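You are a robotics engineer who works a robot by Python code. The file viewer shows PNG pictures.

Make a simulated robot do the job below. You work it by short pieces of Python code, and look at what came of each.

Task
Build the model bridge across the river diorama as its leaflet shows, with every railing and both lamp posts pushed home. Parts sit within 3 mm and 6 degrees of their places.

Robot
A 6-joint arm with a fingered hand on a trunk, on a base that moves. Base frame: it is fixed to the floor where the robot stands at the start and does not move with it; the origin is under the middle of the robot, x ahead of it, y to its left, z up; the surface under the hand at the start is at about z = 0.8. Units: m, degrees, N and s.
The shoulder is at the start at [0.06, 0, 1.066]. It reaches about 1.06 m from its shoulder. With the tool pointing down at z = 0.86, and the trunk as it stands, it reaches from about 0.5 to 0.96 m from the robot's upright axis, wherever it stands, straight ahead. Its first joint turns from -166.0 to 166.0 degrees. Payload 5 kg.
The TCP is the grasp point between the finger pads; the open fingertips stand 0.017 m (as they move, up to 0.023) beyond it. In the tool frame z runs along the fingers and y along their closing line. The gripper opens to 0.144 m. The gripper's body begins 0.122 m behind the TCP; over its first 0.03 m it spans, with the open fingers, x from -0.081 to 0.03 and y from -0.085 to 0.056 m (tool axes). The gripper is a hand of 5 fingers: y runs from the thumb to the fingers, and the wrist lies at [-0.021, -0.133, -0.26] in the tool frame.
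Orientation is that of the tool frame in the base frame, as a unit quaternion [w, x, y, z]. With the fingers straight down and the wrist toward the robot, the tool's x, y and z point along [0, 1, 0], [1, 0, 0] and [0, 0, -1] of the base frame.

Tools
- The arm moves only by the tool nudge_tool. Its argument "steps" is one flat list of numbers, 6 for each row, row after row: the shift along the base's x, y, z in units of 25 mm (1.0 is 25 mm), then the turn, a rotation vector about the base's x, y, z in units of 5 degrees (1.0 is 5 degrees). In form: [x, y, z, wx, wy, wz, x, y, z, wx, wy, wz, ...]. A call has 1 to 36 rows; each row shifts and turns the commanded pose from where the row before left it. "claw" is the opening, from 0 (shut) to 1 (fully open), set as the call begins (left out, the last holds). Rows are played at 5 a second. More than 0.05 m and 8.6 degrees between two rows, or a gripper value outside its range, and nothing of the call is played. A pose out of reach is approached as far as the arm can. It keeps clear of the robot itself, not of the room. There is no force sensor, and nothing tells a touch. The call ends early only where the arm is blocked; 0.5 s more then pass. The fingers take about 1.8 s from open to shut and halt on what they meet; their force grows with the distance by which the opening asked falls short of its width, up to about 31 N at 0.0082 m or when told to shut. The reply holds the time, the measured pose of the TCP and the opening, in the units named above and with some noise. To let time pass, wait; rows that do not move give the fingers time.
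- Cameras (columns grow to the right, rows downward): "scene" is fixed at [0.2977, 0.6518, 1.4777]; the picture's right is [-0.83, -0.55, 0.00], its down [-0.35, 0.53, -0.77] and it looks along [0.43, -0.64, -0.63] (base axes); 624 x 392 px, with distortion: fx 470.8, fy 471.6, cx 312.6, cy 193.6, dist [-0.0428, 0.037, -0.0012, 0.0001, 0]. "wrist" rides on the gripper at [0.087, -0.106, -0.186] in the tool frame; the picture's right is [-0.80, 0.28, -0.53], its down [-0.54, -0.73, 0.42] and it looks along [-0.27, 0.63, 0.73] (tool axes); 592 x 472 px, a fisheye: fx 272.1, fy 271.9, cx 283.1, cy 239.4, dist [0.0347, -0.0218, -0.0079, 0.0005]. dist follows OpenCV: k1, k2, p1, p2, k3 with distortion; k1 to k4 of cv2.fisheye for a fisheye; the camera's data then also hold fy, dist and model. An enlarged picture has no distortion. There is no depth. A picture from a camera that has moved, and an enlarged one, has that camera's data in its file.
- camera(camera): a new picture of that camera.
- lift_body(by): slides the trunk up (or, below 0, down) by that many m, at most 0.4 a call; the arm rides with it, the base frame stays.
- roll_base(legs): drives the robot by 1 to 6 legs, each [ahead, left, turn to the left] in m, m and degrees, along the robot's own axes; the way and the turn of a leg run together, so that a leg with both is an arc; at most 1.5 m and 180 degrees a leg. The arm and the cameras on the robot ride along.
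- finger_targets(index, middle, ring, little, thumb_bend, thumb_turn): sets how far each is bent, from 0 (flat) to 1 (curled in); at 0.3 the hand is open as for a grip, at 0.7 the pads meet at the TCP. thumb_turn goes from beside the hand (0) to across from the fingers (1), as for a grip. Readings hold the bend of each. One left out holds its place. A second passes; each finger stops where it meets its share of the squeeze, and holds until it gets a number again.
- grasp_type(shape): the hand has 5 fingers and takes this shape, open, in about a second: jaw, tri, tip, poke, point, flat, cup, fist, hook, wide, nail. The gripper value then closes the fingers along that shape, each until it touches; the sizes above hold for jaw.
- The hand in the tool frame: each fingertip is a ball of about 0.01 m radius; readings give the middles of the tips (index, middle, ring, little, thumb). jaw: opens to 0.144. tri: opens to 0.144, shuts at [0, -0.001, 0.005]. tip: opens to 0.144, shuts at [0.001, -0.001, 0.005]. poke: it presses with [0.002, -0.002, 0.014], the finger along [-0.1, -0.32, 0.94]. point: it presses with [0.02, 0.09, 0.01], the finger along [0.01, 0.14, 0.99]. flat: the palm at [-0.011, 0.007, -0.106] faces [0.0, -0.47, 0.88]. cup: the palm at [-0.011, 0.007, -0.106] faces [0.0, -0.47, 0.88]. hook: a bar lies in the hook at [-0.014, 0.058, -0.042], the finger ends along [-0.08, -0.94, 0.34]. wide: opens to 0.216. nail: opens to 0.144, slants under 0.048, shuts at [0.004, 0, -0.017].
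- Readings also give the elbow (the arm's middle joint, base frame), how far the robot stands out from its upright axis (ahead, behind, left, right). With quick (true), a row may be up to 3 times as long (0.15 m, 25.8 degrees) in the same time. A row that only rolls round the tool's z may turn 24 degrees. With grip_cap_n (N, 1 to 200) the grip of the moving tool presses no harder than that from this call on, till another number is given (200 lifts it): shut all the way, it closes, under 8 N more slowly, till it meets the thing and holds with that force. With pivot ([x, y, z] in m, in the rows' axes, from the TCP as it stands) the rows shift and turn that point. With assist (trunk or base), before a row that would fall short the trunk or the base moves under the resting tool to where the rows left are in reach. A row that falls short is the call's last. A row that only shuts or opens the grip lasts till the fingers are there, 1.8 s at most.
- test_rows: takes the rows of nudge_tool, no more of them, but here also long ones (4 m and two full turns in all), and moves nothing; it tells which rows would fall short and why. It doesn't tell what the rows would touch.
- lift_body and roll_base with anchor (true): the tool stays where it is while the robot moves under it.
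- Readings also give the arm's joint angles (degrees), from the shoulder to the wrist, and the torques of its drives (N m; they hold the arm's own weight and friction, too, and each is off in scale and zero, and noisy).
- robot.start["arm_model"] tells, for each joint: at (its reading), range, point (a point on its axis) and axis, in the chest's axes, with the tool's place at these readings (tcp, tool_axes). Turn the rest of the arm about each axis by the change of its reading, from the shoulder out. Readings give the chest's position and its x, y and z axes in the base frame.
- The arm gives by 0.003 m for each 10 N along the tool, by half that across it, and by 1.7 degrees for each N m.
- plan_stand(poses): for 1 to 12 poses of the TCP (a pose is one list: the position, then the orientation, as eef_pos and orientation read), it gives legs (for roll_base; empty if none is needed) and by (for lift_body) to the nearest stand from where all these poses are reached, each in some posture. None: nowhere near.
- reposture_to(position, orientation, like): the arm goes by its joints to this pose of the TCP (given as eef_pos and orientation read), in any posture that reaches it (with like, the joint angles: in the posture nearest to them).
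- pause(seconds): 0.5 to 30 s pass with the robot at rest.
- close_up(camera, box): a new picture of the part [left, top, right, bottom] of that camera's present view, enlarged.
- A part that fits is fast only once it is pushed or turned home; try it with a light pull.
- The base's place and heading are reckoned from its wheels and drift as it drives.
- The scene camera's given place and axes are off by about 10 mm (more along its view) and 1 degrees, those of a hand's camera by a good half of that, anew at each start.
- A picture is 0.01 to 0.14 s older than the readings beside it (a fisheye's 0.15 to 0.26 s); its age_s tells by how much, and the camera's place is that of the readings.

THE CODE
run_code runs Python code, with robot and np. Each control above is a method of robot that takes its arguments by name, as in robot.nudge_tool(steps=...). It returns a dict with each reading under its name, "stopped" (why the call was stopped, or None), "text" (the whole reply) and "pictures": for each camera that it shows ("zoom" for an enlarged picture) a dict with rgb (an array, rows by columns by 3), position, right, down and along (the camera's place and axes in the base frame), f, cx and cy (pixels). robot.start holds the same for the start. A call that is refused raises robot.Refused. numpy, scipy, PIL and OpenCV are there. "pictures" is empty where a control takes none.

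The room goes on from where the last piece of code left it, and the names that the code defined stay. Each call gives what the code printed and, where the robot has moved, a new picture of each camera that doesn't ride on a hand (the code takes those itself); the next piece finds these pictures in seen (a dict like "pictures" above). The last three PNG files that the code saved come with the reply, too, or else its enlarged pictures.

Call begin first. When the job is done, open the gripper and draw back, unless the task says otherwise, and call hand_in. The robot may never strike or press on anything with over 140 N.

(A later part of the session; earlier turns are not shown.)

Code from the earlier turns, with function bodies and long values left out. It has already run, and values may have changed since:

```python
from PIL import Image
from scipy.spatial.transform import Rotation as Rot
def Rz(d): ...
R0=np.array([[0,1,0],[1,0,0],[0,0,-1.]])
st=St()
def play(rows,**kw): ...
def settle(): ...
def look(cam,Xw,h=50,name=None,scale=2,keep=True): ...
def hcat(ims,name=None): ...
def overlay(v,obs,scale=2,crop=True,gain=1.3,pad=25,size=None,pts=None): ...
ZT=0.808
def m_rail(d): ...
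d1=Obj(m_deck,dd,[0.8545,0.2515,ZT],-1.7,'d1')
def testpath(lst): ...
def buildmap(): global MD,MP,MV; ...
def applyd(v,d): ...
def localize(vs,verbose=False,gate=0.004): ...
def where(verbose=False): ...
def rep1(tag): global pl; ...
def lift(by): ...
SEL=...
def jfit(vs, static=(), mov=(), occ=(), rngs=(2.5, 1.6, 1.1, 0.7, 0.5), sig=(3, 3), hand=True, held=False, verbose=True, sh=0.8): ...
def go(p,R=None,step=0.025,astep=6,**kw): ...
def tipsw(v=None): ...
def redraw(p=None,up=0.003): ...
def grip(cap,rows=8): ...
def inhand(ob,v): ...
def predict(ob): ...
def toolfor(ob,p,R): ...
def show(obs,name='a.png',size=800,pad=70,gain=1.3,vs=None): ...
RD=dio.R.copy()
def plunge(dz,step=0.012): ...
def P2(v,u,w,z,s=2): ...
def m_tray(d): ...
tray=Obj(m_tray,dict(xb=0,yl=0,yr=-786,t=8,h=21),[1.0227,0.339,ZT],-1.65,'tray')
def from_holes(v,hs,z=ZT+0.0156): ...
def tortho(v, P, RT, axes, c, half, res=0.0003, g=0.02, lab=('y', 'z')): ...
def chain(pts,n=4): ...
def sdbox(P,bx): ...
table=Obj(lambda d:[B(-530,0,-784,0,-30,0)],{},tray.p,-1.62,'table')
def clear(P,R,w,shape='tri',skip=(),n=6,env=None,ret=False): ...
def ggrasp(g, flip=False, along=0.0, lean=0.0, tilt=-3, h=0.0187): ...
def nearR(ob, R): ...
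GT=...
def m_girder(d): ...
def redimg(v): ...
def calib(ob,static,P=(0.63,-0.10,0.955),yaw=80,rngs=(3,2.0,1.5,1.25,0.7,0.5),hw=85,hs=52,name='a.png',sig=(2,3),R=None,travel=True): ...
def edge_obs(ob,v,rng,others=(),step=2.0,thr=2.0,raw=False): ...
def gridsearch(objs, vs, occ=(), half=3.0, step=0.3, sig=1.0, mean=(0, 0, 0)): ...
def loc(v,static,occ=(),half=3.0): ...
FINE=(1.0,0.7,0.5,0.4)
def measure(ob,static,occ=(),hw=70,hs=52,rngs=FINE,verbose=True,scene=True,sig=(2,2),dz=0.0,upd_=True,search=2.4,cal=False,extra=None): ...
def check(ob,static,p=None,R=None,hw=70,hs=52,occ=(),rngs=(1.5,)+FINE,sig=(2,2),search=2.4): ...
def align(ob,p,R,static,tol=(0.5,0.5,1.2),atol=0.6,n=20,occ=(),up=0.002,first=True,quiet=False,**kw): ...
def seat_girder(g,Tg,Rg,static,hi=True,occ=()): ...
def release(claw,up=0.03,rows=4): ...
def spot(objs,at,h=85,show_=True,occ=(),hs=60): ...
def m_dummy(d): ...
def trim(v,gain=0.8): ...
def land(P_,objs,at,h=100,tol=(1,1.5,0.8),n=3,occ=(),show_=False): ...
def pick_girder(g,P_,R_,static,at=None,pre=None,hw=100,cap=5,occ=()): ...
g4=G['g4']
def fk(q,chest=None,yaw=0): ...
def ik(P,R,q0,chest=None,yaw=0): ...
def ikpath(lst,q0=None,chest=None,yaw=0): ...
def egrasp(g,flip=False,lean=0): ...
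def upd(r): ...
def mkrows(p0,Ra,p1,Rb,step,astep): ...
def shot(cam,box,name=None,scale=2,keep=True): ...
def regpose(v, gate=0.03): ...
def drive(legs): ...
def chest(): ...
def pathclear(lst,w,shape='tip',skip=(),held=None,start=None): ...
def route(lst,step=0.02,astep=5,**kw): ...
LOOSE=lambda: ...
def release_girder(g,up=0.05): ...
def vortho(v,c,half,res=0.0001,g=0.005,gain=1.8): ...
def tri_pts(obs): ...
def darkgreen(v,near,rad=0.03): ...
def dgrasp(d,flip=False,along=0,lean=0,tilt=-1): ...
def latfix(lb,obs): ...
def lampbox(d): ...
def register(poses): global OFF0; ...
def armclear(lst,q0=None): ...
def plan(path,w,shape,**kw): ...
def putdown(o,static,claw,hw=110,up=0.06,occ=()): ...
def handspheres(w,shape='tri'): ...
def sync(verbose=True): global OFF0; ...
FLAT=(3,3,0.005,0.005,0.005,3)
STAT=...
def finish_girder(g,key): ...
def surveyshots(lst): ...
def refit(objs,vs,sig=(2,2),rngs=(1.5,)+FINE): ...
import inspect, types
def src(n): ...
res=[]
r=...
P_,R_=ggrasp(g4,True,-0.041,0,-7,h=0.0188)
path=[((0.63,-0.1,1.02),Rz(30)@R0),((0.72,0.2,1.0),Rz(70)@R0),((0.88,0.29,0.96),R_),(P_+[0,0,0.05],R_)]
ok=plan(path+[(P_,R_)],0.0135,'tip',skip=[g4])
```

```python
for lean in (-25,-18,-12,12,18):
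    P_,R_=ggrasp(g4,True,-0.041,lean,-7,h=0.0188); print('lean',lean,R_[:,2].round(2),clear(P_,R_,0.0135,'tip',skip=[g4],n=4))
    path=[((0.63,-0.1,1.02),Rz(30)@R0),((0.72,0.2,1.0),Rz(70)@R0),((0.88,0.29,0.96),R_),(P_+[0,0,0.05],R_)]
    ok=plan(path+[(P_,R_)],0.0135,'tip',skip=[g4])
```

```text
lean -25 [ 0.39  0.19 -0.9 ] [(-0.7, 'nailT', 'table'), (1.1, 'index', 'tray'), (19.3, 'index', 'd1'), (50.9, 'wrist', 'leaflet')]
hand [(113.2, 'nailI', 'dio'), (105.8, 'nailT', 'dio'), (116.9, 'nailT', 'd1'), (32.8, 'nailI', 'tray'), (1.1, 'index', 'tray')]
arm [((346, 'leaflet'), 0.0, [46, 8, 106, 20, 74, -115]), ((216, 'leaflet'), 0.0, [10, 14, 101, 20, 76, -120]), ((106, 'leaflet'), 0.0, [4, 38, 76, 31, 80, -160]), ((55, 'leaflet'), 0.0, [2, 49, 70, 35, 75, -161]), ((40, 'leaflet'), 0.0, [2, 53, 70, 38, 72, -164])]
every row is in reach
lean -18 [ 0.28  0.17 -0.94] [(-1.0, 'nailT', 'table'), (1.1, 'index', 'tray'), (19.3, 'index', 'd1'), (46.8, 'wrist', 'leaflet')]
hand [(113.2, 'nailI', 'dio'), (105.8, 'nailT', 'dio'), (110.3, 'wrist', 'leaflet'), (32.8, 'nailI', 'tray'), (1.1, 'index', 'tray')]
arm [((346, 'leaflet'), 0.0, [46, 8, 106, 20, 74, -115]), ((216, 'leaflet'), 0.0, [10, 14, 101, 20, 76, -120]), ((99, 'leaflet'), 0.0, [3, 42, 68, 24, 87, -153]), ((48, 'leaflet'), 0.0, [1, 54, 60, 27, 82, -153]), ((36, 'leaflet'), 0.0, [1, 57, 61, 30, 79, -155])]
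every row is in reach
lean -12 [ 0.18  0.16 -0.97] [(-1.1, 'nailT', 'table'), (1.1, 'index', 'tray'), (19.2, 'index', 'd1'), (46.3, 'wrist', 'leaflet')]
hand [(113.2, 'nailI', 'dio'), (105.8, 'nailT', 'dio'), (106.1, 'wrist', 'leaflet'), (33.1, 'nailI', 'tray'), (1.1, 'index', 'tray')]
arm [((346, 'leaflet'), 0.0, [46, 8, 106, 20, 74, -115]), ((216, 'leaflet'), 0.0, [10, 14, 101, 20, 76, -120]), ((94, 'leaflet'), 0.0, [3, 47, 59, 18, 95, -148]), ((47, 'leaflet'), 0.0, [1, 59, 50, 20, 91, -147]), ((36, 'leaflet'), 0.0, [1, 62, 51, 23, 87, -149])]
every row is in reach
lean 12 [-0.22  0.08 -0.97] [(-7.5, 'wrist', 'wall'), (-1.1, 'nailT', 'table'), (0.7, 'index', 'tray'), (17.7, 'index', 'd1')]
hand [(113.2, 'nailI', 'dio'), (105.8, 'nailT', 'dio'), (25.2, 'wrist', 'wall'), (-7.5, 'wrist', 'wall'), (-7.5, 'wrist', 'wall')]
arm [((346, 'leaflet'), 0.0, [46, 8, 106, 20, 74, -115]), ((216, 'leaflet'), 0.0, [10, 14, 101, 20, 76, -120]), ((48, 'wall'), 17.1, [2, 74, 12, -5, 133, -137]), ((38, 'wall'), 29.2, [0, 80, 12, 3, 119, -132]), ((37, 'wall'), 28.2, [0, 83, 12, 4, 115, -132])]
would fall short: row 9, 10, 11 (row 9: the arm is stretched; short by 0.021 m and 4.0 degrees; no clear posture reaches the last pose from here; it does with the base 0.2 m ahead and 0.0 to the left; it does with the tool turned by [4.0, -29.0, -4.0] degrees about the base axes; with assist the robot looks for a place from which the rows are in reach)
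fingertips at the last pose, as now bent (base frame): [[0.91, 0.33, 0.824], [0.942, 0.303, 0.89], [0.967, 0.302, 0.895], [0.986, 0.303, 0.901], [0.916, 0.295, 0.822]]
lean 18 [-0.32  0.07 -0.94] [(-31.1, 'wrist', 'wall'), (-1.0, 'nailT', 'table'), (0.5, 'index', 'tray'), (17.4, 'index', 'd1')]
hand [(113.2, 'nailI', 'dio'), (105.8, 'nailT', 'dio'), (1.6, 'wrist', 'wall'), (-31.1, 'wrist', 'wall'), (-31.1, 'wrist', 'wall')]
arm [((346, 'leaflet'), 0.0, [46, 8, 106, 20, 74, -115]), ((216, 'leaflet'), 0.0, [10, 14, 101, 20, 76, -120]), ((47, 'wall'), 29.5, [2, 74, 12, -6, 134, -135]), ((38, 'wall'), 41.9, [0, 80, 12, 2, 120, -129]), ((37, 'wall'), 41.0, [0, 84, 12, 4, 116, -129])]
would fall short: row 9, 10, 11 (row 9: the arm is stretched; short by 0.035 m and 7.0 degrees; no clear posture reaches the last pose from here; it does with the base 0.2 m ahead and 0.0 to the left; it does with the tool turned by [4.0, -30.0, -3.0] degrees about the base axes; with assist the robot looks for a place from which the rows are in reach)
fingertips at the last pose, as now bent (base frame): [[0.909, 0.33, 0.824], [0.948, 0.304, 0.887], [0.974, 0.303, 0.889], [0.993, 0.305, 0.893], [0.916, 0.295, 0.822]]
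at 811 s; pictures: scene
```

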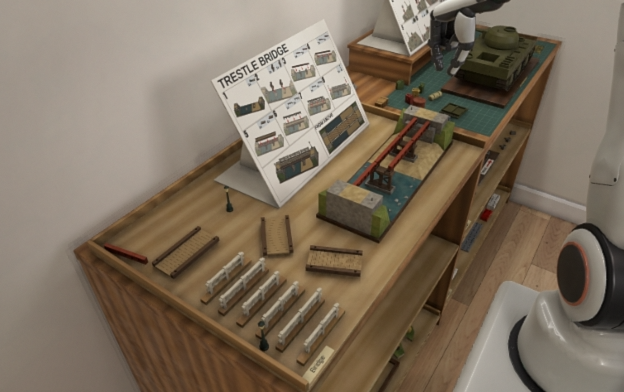

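```python
P_,R_=ggrasp(g4,True,-0.039,-18,-7,h=0.0190); print(P_,clear(P_,R_,0.0135,'tip',skip=[g4],n=4))
path=[((0.63,-0.1,1.02),Rz(30)@R0),((0.72,0.2,1.0),Rz(70)@R0),((0.88,0.29,0.96),R_),(P_+[0,0,0.045],R_)]
route(path,step=0.03,astep=6); settle(); print(st.w,st.tips[[0,4]])
v=spot([g4,d1,tray],g4.p+[-0.045,-0.02,0],110,True)
```

```text
[0.9153 0.3127 0.827 ] [(-0.8, 'nailT', 'table'), (0.8, 'index', 'tray'), (21.2, 'index', 'd1'), (46.6, 'wrist', 'leaflet')]
0.0127 [[ 0.0008  0.0165  0.0064]
 [-0.0002 -0.0184  0.0037]]
landed [-0.28 -0.9  -0.99] read [-0.5 -0.5 -0.9] sd [0.06 0.08 0.08] {'g4:w': [96, 187], 'd1:w': [416, 452], 'tray:w': [301, 354]}
at 821 s; pictures: scene, a.png
```

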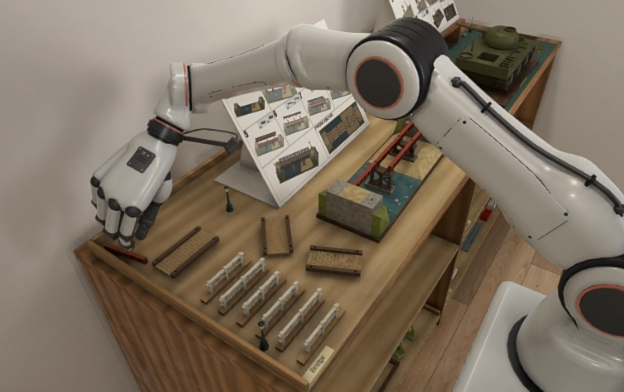

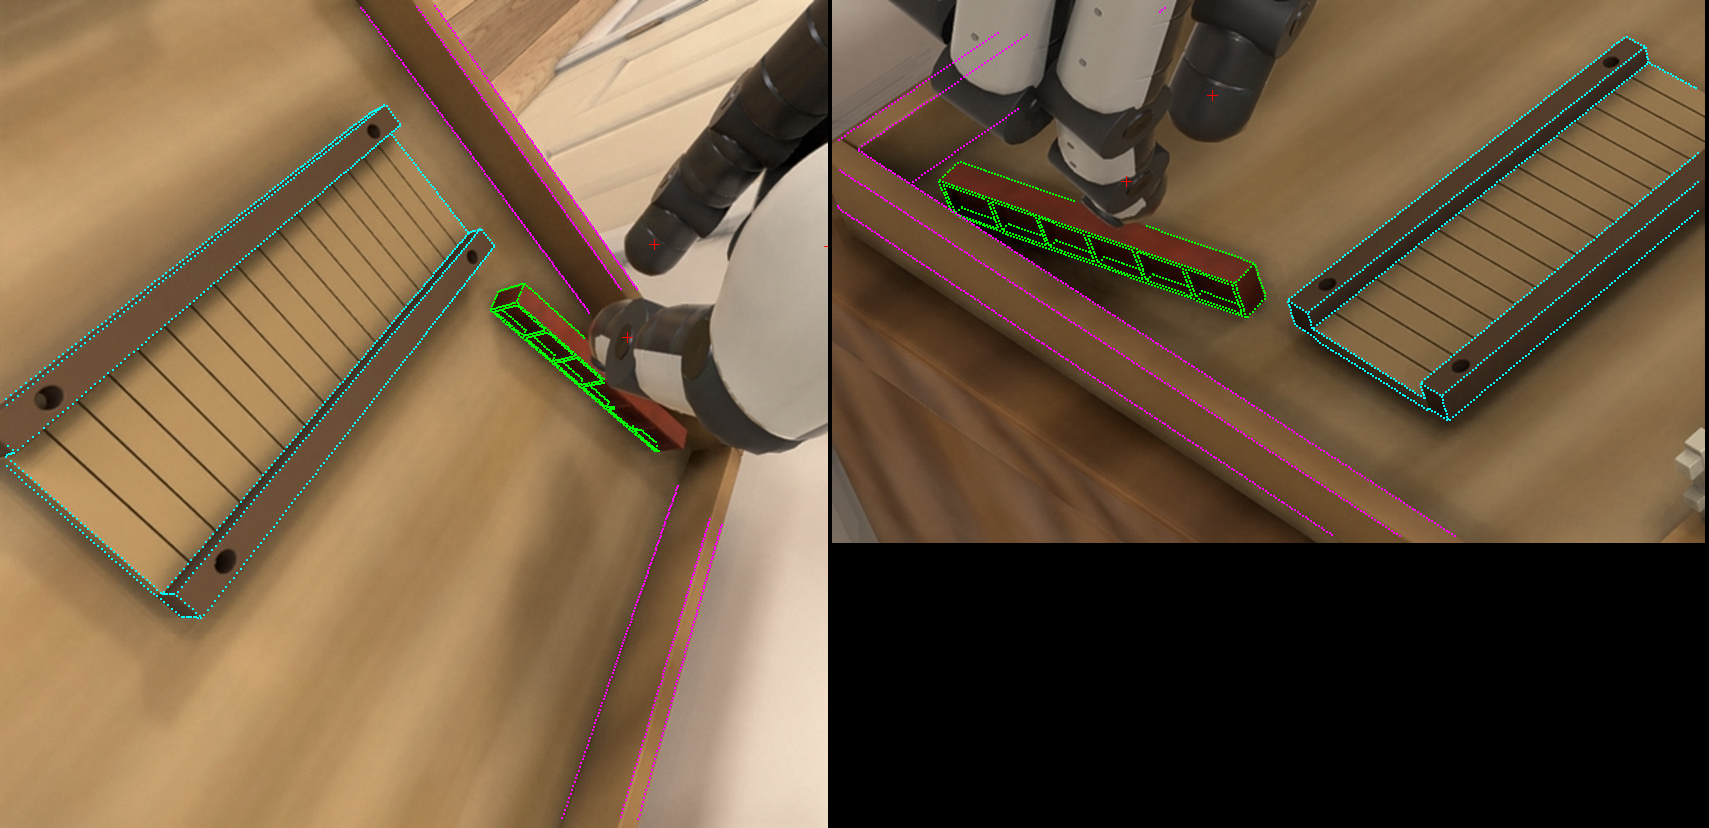

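```python
S4=[g4,d1,tray]; at=g4.p+[-0.055,-0.025,0]
P4=P_+[0,-0.0004,0]; R4=R_
go(P4+[0,0,0.018],step=0.008); settle(); v=spot(S4,at,110,False); trim(v,0.6)
go(P4+[0,0,0.010],step=0.005); settle(); v=spot(S4,at,110,False); print(st.tau, clear(v['P']-[0,0,0.010],v['RT'],st.w,'tip',n=4))
tau0=st.tau.copy()
go(P4,step=0.004); settle(); v=spot(S4,at,110,True); print(st.tau-tau0,st.tips[[0,4]],clear(v['P'],v['RT'],st.w,'tip',n=4))
```

```text
landed [-0.77 -1.14 -0.67] read [-0.1  0.3 -0.4] sd [0.06 0.08 0.08] {'g4:w': [31, 51], 'd1:w': [412, 449], 'tray:w': [244, 281]}
landed [ 0.33 -0.9  -0.21] read [0.3 1.1 0.3] sd [0.06 0.08 0.08] {'g4:w': [30, 43], 'd1:w': [403, 439], 'tray:w': [246, 258]}
[ -1.27 -36.07   1.18  -8.78   3.15   1.68  -0.06] [(-1.1, 'nailT', 'table'), (0.2, 'index', 'g4'), (2.3, 'index', 'tray'), (20.6, 'index', 'd1')]
landed [ 0.03 -0.44  1.86] read [0.7 0.8 2.4] sd [0.06 0.08 0.07] {'g4:w': [27, 39], 'd1:w': [398, 432], 'tray:w': [228, 242]}
[-0.33  2.13  0.09  0.86 -0.59 -0.31  0.04] [[ 0.0008  0.0165  0.0064]
 [ 0.0002 -0.0171  0.0042]] [(0.3, 'index', 'g4'), (1.1, 'nailT', 'table'), (3.4, 'index', 'tray'), (20.6, 'index', 'd1')]
at 826 s; pictures: scene, a.png
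```

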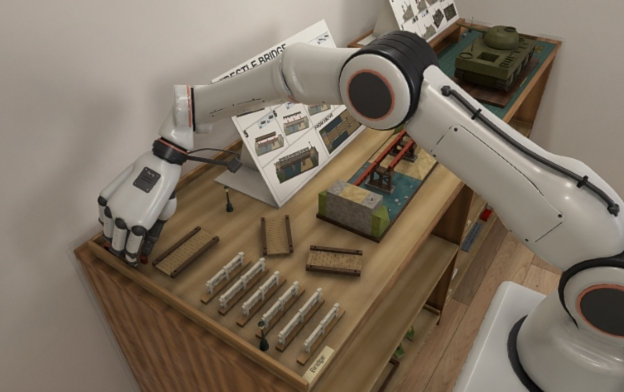

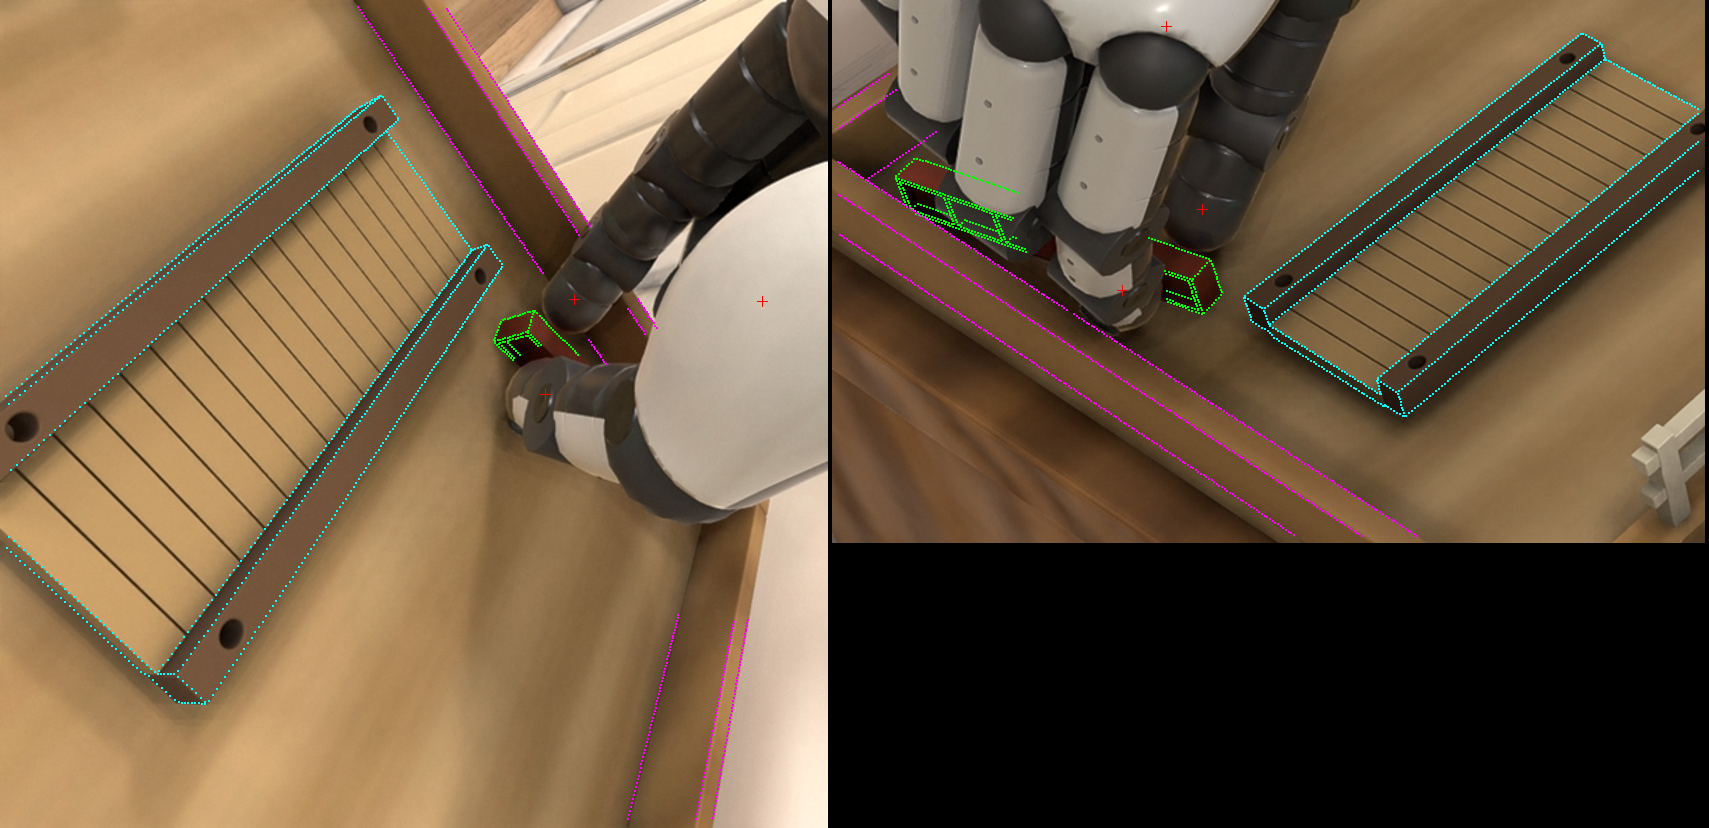

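```python
P4,R4=ggrasp(g4,True,-0.039,-12,-3,h=0.0190); P4=P4+[0,0.0003,0]
print(clear(P4,R4,st.w,'tip',n=4), testpath([(P4,R4)])[:30])
go(st.tp+[0,0,0.006],step=0.004); go(P4+[0,0,0.007],R4,astep=2); settle(); v=spot(S4,at,110,False); tau0=st.tau.copy(); print(clear(v['P']-[0,0,0.007],v['RT'],st.w,'tip',n=4))
go(P4,step=0.004); settle(); v=spot(S4,at,110,True); print(st.tau-tau0,st.tips[[0,4]],clear(v['P'],v['RT'],st.w,'tip',n=4)); print((tipsw(v)[[0,4]]-g4.p)@g4.R*1000)
```

```text
[(0.5, 'index', 'g4'), (0.5, 'index', 'tray'), (0.5, 'nailT', 'table'), (20.9, 'index', 'd1')] every row is in reach
fingerti
landed [-0.59 -0.59  0.31] read [-0.1  0.2  1.2] sd [0.06 0.08 0.08] {'g4:w': [19, 34], 'd1:w': [404, 426], 'tray:w': [236, 257]}
[(-0.1, 'index', 'g4'), (0.8, 'nailT', 'table'), (1.3, 'index', 'tray'), (20.0, 'index', 'd1')]
landed [-0.1  -0.75  0.88] read [0.7 0.1 1.9] sd [0.06 0.08 0.08] {'g4:w': [18, 37], 'd1:w': [396, 418], 'tray:w': [215, 247]}
[-0.22  0.13 -0.08 -0.02 -0.02  0.04  0.02] [[ 0.0008  0.0165  0.0064]
 [-0.0002 -0.0181  0.004 ]] [(0.4, 'index', 'tray'), (1.3, 'nailT', 'table'), (1.4, 'index', 'g4'), (20.9, 'index', 'd1')]
[[-16.3931 -38.8349  14.3325]
 [ 18.2859 -37.961   15.0574]]
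at 830 s; pictures: scene, a.png
```

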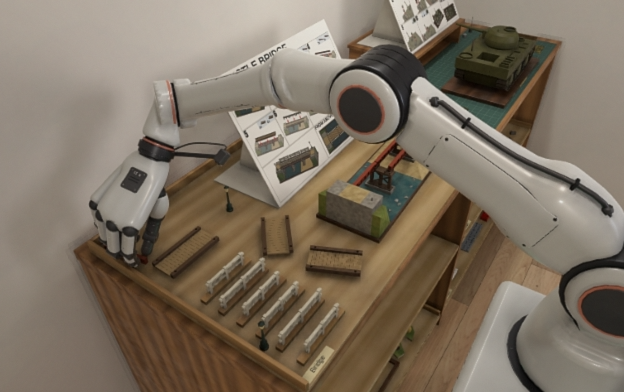

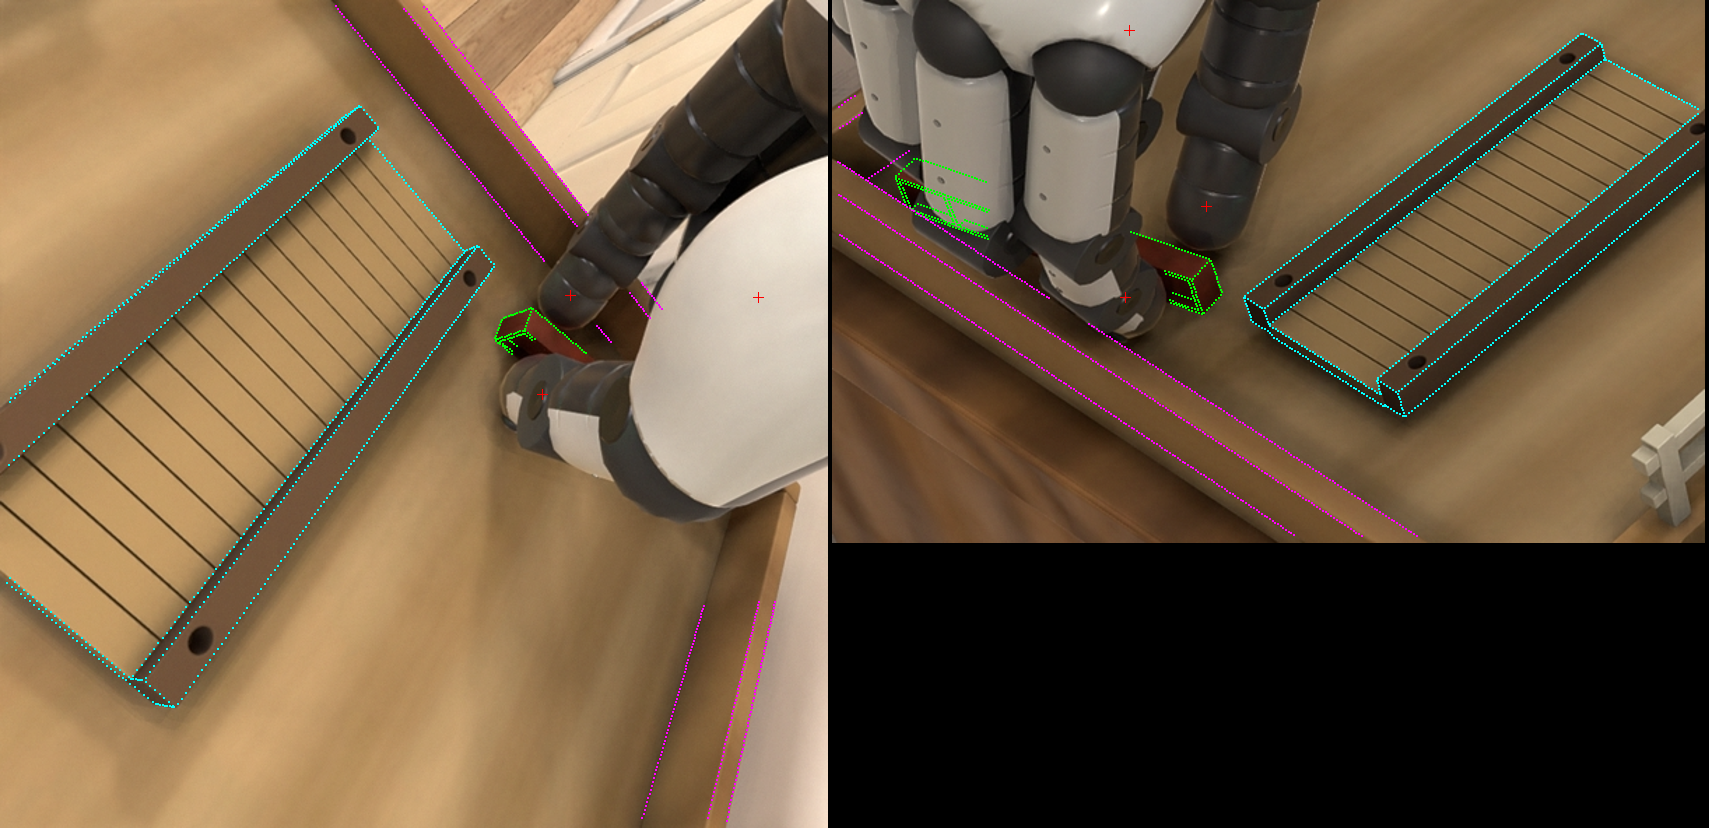

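```python
inhand(g4,v); grip(5); measure(g4,[d1,tray],hw=120,hs=60,rngs=(1.5,)+FINE); print(g4.hp*1000)
go(st.tp+[0,-0.004,0.004],step=0.003); settle(); measure(g4,[d1,tray],hw=120,hs=60,rngs=(2,1.5)+FINE,sig=(2,3)); print(g4.hp*1000,st.w); show([g4],size=800)
```

```text
width 0.0031 tips [[0.0025, 0.0112, 0.0062], [-0.0117, -0.0047, -0.077], [0.0, -0.0155, 0.0037]]
hand [ 0.48 -1.97 -0.94] sd [0.07 0.21 0.15] {'d1:w': [270, 308], 'tray:w': [206, 282], 'g4:w': [15, 24], 'g4:s': [28, 113]}
   g4 p=[955.93 320.32 805.32] yaw,ry,rx=[-79.26  -0.23   0.5 ] sd [0.35 0.26 0.49 1.42 0.52 0.4 ]
[-35.8631  -1.1377  30.4375]
hand [ 0.56  0.25 -0.69] sd [0.07 0.17 0.13] {'d1:w': [279, 319], 'tray:w': [232, 281], 'g4:w': [13, 21], 'g4:s': [46, 147]}
   g4 p=[956.44 318.04 806.59] yaw,ry,rx=[-79.36  -1.24  -0.1 ] sd [0.39 0.22 0.51 1.62 0.5  0.43]
[-36.0429   0.0466  33.1613] 0.0023
at 834 s; pictures: scene, a.png
```

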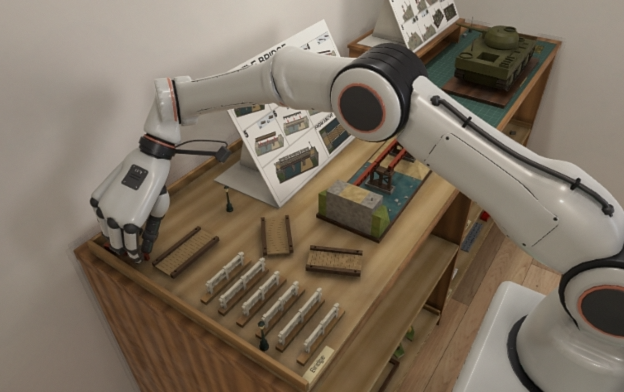

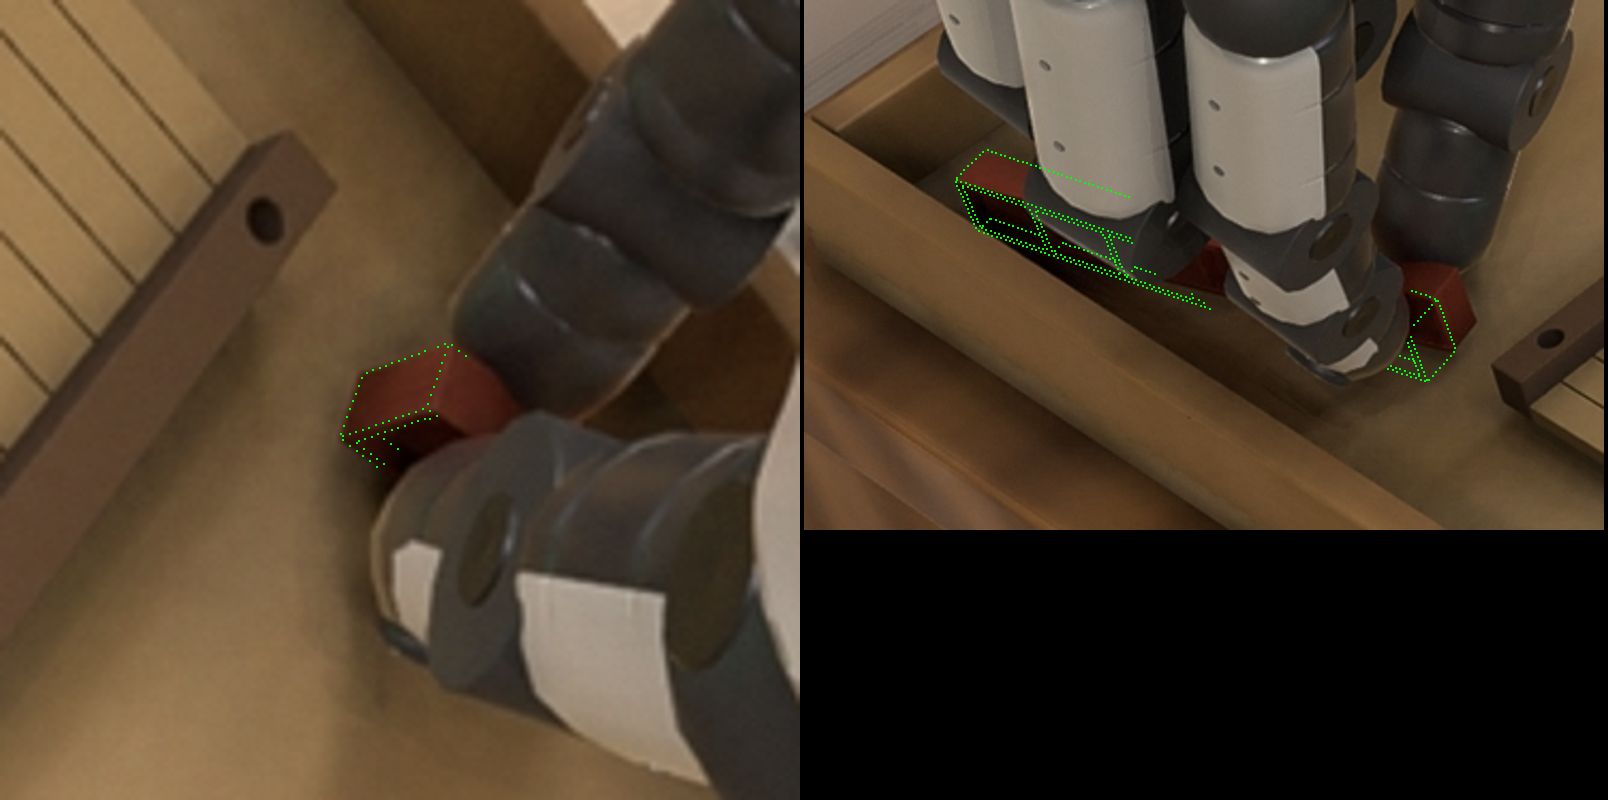

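```python
g4.p=np.array([0.95368,0.31949,ZT]); g4.R=Rz(-79.9); inhand(g4,v); g4.hp[1]-=0.001; g4.hp0,g4.hR0=g4.hp.copy(),g4.hR.copy()
path=[(st.tp+[0.004,-0.02,0.001],st.tR),(st.tp+[0.008,-0.045,0.002],Rz(-12)@st.tR)]
if plan(path,0.008,'tip',held=g4):
    route(path,step=0.006,astep=2); settle(); predict(g4); print(g4,st.w)
    a=look('wrist',g4.p,130,keep=False); s=look('scene',g4.p,60,keep=False); hcat([overlay(a,[g4],crop=False,scale=1.4),overlay(s,[g4],crop=False,scale=1.4)],'a.png')
```

```text
hand [(13.5, 'held', 'tray'), (7.9, 'held', 'tray')]
arm [((31, 'leaflet'), 0.0, [2, 61, 51, 19, 86, -147]), ((21, 'leaflet'), 0.0, [4, 55, 62, 26, 74, -139])]
every row is in reach
g4 p=[963.32 260.11 814.82] yaw,ry,rx=[-91.91   0.15   0.1 ] 0.0023
at 838 s; pictures: scene, a.png
```

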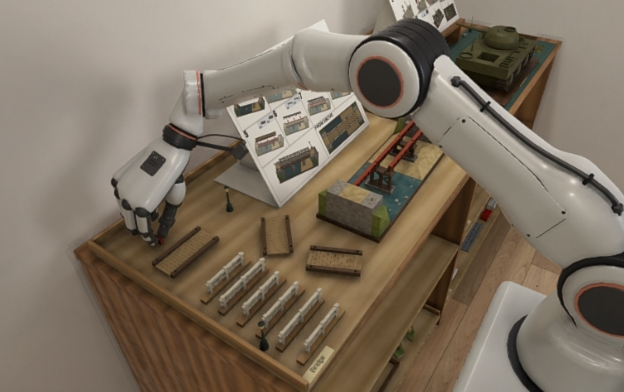

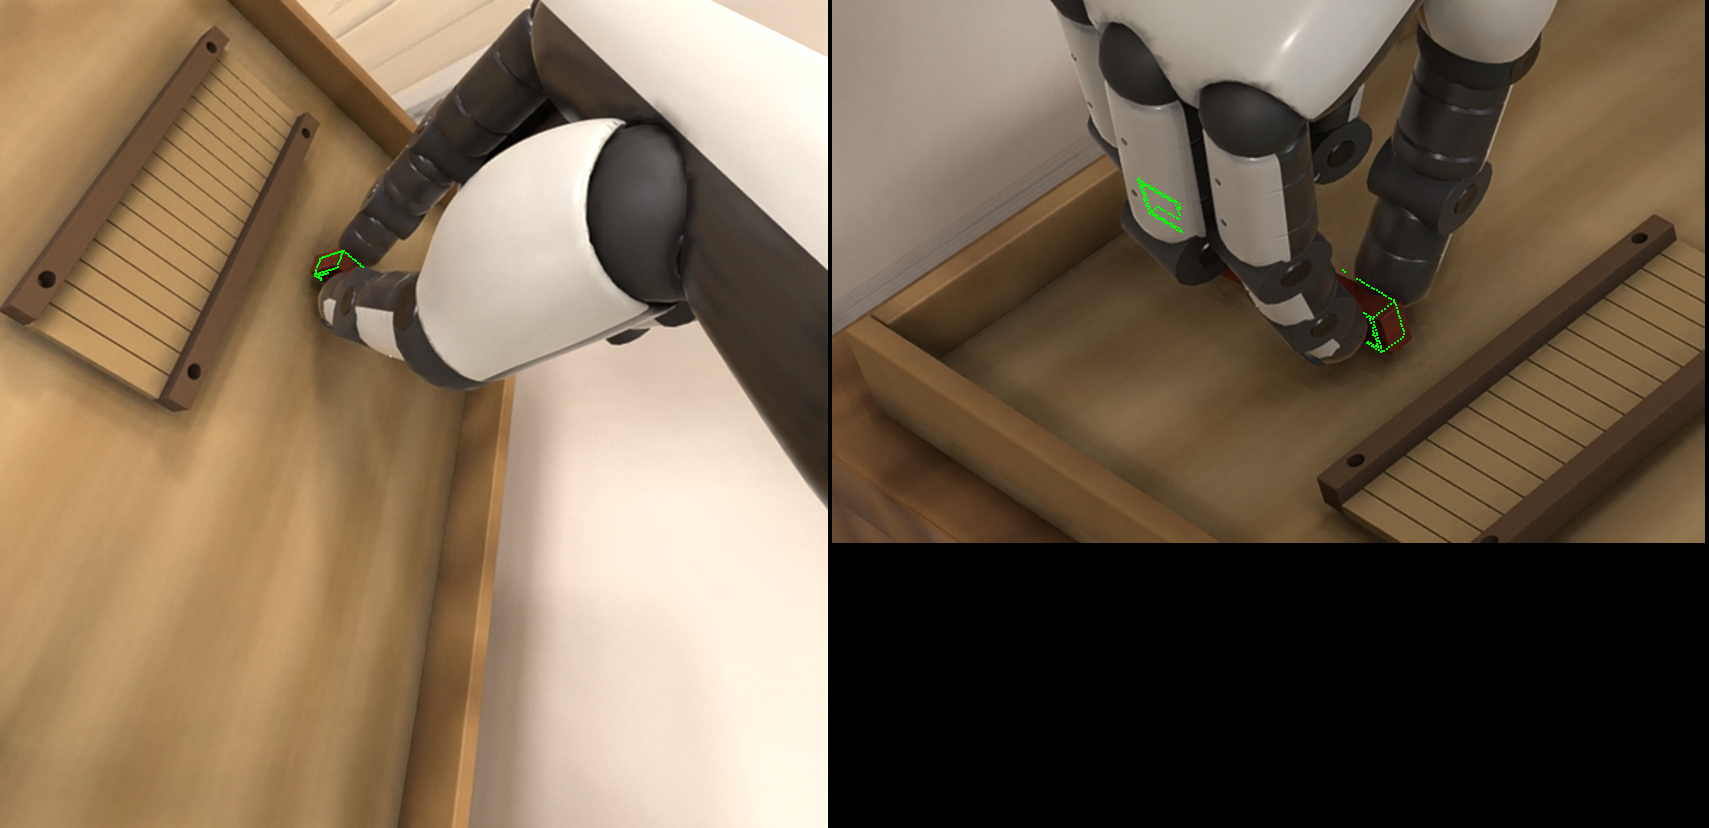

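```python
path=[(st.tp+[0.002,0.0,0.0],Rz(-48)@st.tR)]
if plan(path,0.008,'tip',held=g4):
    route(path,step=0.006,astep=3); settle(); predict(g4); print(g4,st.w)
    measure(g4,[d1,tray],hw=120,hs=60,rngs=(3,2,1.5)+FINE,sig=(2,4),upd_=False); show([g4],size=800)
```

```text
hand [(7.8, 'held', 'tray')]
arm [((46, 'leaflet'), 0.0, [-3, 40, 89, 46, 22, -92])]
every row is in reach
g4 p=[950.57 233.34 814.15] yaw,ry,rx=[-139.76    0.11    0.14] 0.0019
hand [-1.47 -1.29 -0.01] sd [0.08 0.06 0.11] {'d1:w': [399, 415], 'tray:w': [514, 553], 'g4:w': [16, 22], 'g4:s': [79, 109]}
   g4 p=[950.07 233.42 813.31] yaw,ry,rx=[-139.      0.25   -0.6 ] sd [0.46 0.3  0.78 0.96 1.29 0.31]
at 843 s; pictures: scene, a.png
```

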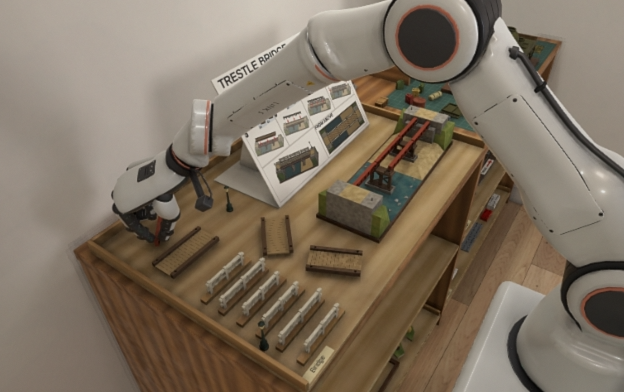

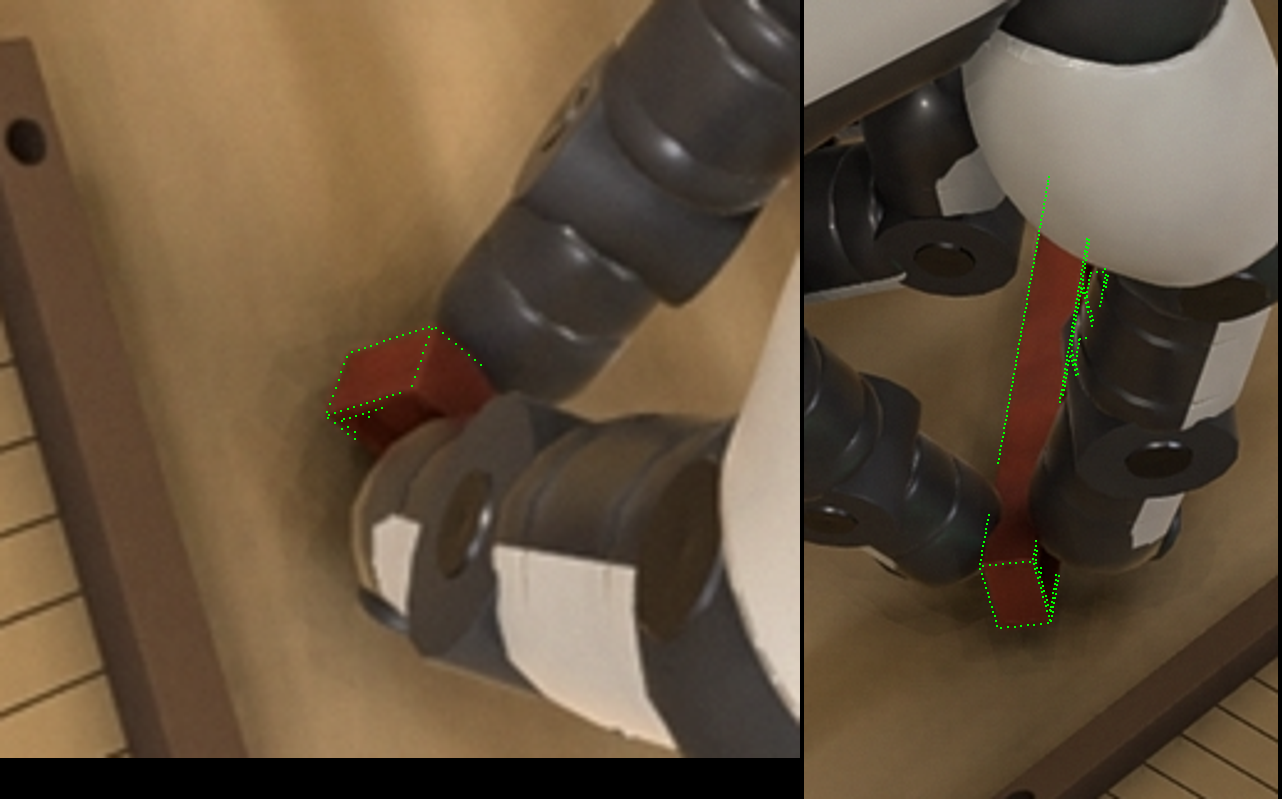

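```python
Pg,Rg_=ggrasp(g4,True,0,0,-3,h=0.0184); Pg[2]=ZT+0.0184; print(testpath([(Pg+[0,0,0.04],Rg_),(Pg,Rg_)])[:200]); print(armclear([(Pg+[0,0,0.04],Rg_),(Pg,Rg_)]))
inhand(g4,st.vs[0])
tau0=st.tau.copy(); plunge(0.0056,step=0.003); print(st.tau-tau0)
release_girder(g4,0.045)
g4.p[2]=ZT; g4.R=Rz(g4.ypr()[0]); check(g4,[d1,tray],g4.p.copy(),g4.R.copy(),hw=120,hs=60,sig=FLAT,rngs=(2,1.5)+FINE,search=0); show([g4],size=800)
```

```text
every row is in reach
fingertips at the last pose, as now bent (base frame): [[0.957, 0.242, 0.822], [0.953, 0.218, 0.907], [0.965, 0.198, 0.917], [0.975, 0.184, 0.924], [0.939, 0.224, 0.823]]
[((50, 'leaflet'), 0.0, [4, 47, 71, 33, 47, -87]), ((36, 'leaflet'), 0.0, [4, 50, 72, 37, 44, -90])]
[-0.1   0.08 -0.03  0.4  -0.02  0.1   0.02]
off -1.3663859944091026 w 0.012799999999999999
0.0104 [[0.0016, 0.0159, 0.006], [0.0016, -0.0203, 0.0056]]
hand [-0.71 -1.37 -0.8 ] sd [0.07 0.07 0.12] {'d1:w': [404, 432], 'tray:w': [563, 622], 'g4:w': [72, 116], 'g4:s': [98, 143]}
   g4 p=[950.01 232.89 808.  ] yaw,ry,rx=[-139.07    0.     -0.  ] sd [0.17 0.18 0.   0.   0.   0.21]
off mm [-0.06 -0.53 -0.  ] deg [ 0.   -0.   -0.07]
at 850 s; pictures: scene, a.png
```

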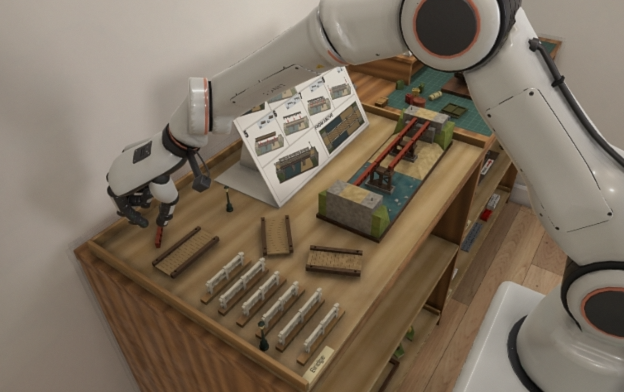

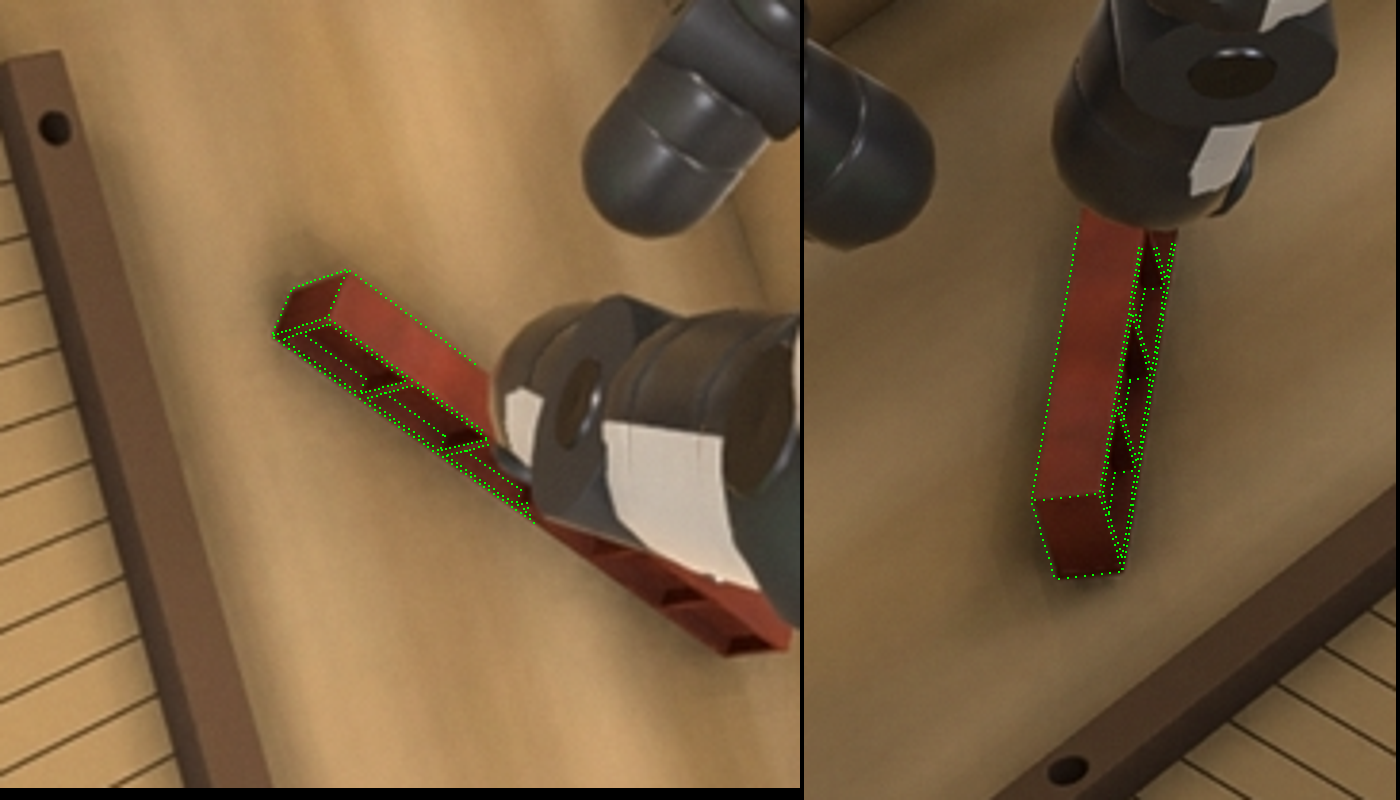

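```python
print(GT)
play([[0]*6]*2,claw=0.11)
Pg,Rg_=ggrasp(g4,True,0,0,-3,h=0.0184); print(clear(Pg,Rg_,0.016,'tip',skip=[g4],n=3))
pick_girder(g4,Pg,Rg_,[d1,tray],at=g4.p+[-0.04,0.02,0],pre=Pg+[0,0,0.05],hw=115)
go(st.tp+[0,0,0.03],step=0.01); settle(); show([g4],size=700)
Tg=GT[('near',1)]; P_,R_=toolfor(g4,Tg,nearR(g4,RD) if False else RD@Rz(180)); print(P_,Rot.from_matrix(R_@R0.T).as_euler('ZYX',degrees=True))
path=[((0.93,0.24,0.96),st.tR),((0.72,0.16,0.99),Rz(60)@R0),((0.63,-0.1,0.96),Rz(70)@R0),(P_+[0,0,0.06],R_),(P_,R_)]
plan(path,0.008,'tip',held=g4)
```

```text
{('far', 1): array([ 0.6437, -0.0767,  0.8693]), ('far', 2): array([ 0.6444, -0.1907,  0.8693]), ('far', 3): array([ 0.6453, -0.3047,  0.8693]), ('near', 1): array([ 0.6097, -0.0769,  0.8693]), ('near', 2): array([ 0.6104, -0.1909,  0.8693]), ('near', 3): array([ 0.6113, -0.3049,  0.8693])}
[(0.3, 'nailT', 'table'), (30.2, 'palm', 'wall'), (34.5, 'thumb', 'd1')]
landed [-0.04 -1.32  1.49] read [ 0.2 -0.7  2.8] sd [0.04 0.07 0.12] {'g4:w': [91, 124], 'd1:w': [412, 430], 'tray:w': [392, 461]}
landed [-0.43 -0.3   0.7 ] read [ 0.1 -0.8  0.6] sd [0.04 0.07 0.12] {'g4:w': [100, 130], 'd1:w': [412, 428], 'tray:w': [349, 440]}
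width 0.0027 tips [[0.0027, 0.0115, 0.0061], [-0.0124, -0.004, -0.08], [-0.0009, -0.0128, 0.0046]]
hand [ 0.22 -0.05  0.03] sd [0.06 0.07 0.1 ] {'d1:w': [273, 285], 'tray:w': [362, 448], 'g4:w': [81, 121], 'g4:s': [130, 169]}
   g4 p=[948.97 232.52 808.03] yaw,ry,rx=[-136.49   -0.18   -0.02] sd [0.19 0.11 0.27 0.41 0.45 0.12]
[-0.0753 -1.4188 19.0774]
[ 0.6101 -0.0768  0.8884] [-2.4133 -3.0578 -0.0965]
hand [(33.6, 'palm', 'wall'), (63.4, 'palm', 'wall'), (56.2, 'held', 'diox'), (41.6, 'held', 'dio'), (-0.2, 'held', 'tA')]
arm [((106, 'leaflet'), 0.0, [3, 37, 73, 25, 53, -80]), ((116, 'leaflet'), 0.0, [15, 12, 105, 23, 71, -115]), ((228, 'leaflet'), 0.0, [44, 25, 91, 4, 99, -154]), ((287, 'leaflet'), 0.0, [43, -3, 130, 44, 37, -91]), ((325, 'leaflet'), 0.0, [43, 4, 133, 60, 31, -107])]
every row is in reach
at 861 s; pictures: scene, a.png
```

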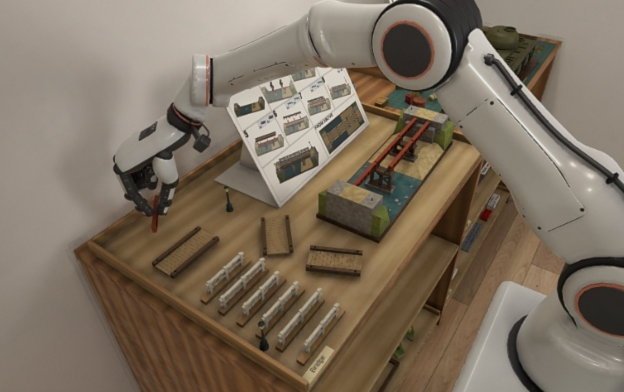

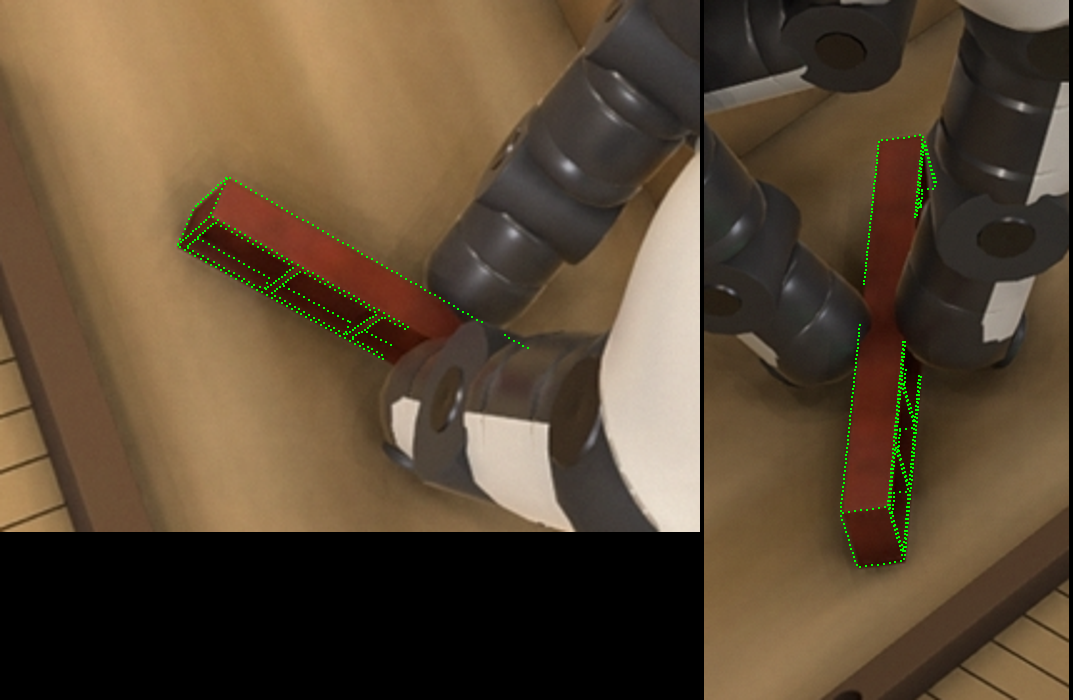

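```python
route(path[:2],step=0.025,astep=5); go((0.63,-0.1,0.96),Rz(70)@R0,astep=5)
calib(g4,STAT,P=(0.63,-0.1,0.945),yaw=70)
```

```text
hand [-0.31 -0.72 -1.  ] sd [0.11 0.1  0.19] {'dio:w': [240, 319], 'tA:w': [216, 380], 'g4:w': [101, 116], 'g4:s': [127, 157]}
   g4 p=[ 628.94 -101.15  924.57] yaw,ry,rx=[-107.97   -3.29   -0.38] sd [0.11 0.13 0.21 0.67 0.29 0.18]
hp [ 0.06 -1.17 19.22] hR [-177.82   -3.3    -0.37] 0.0026
at 870 s; pictures: scene, a.png
```

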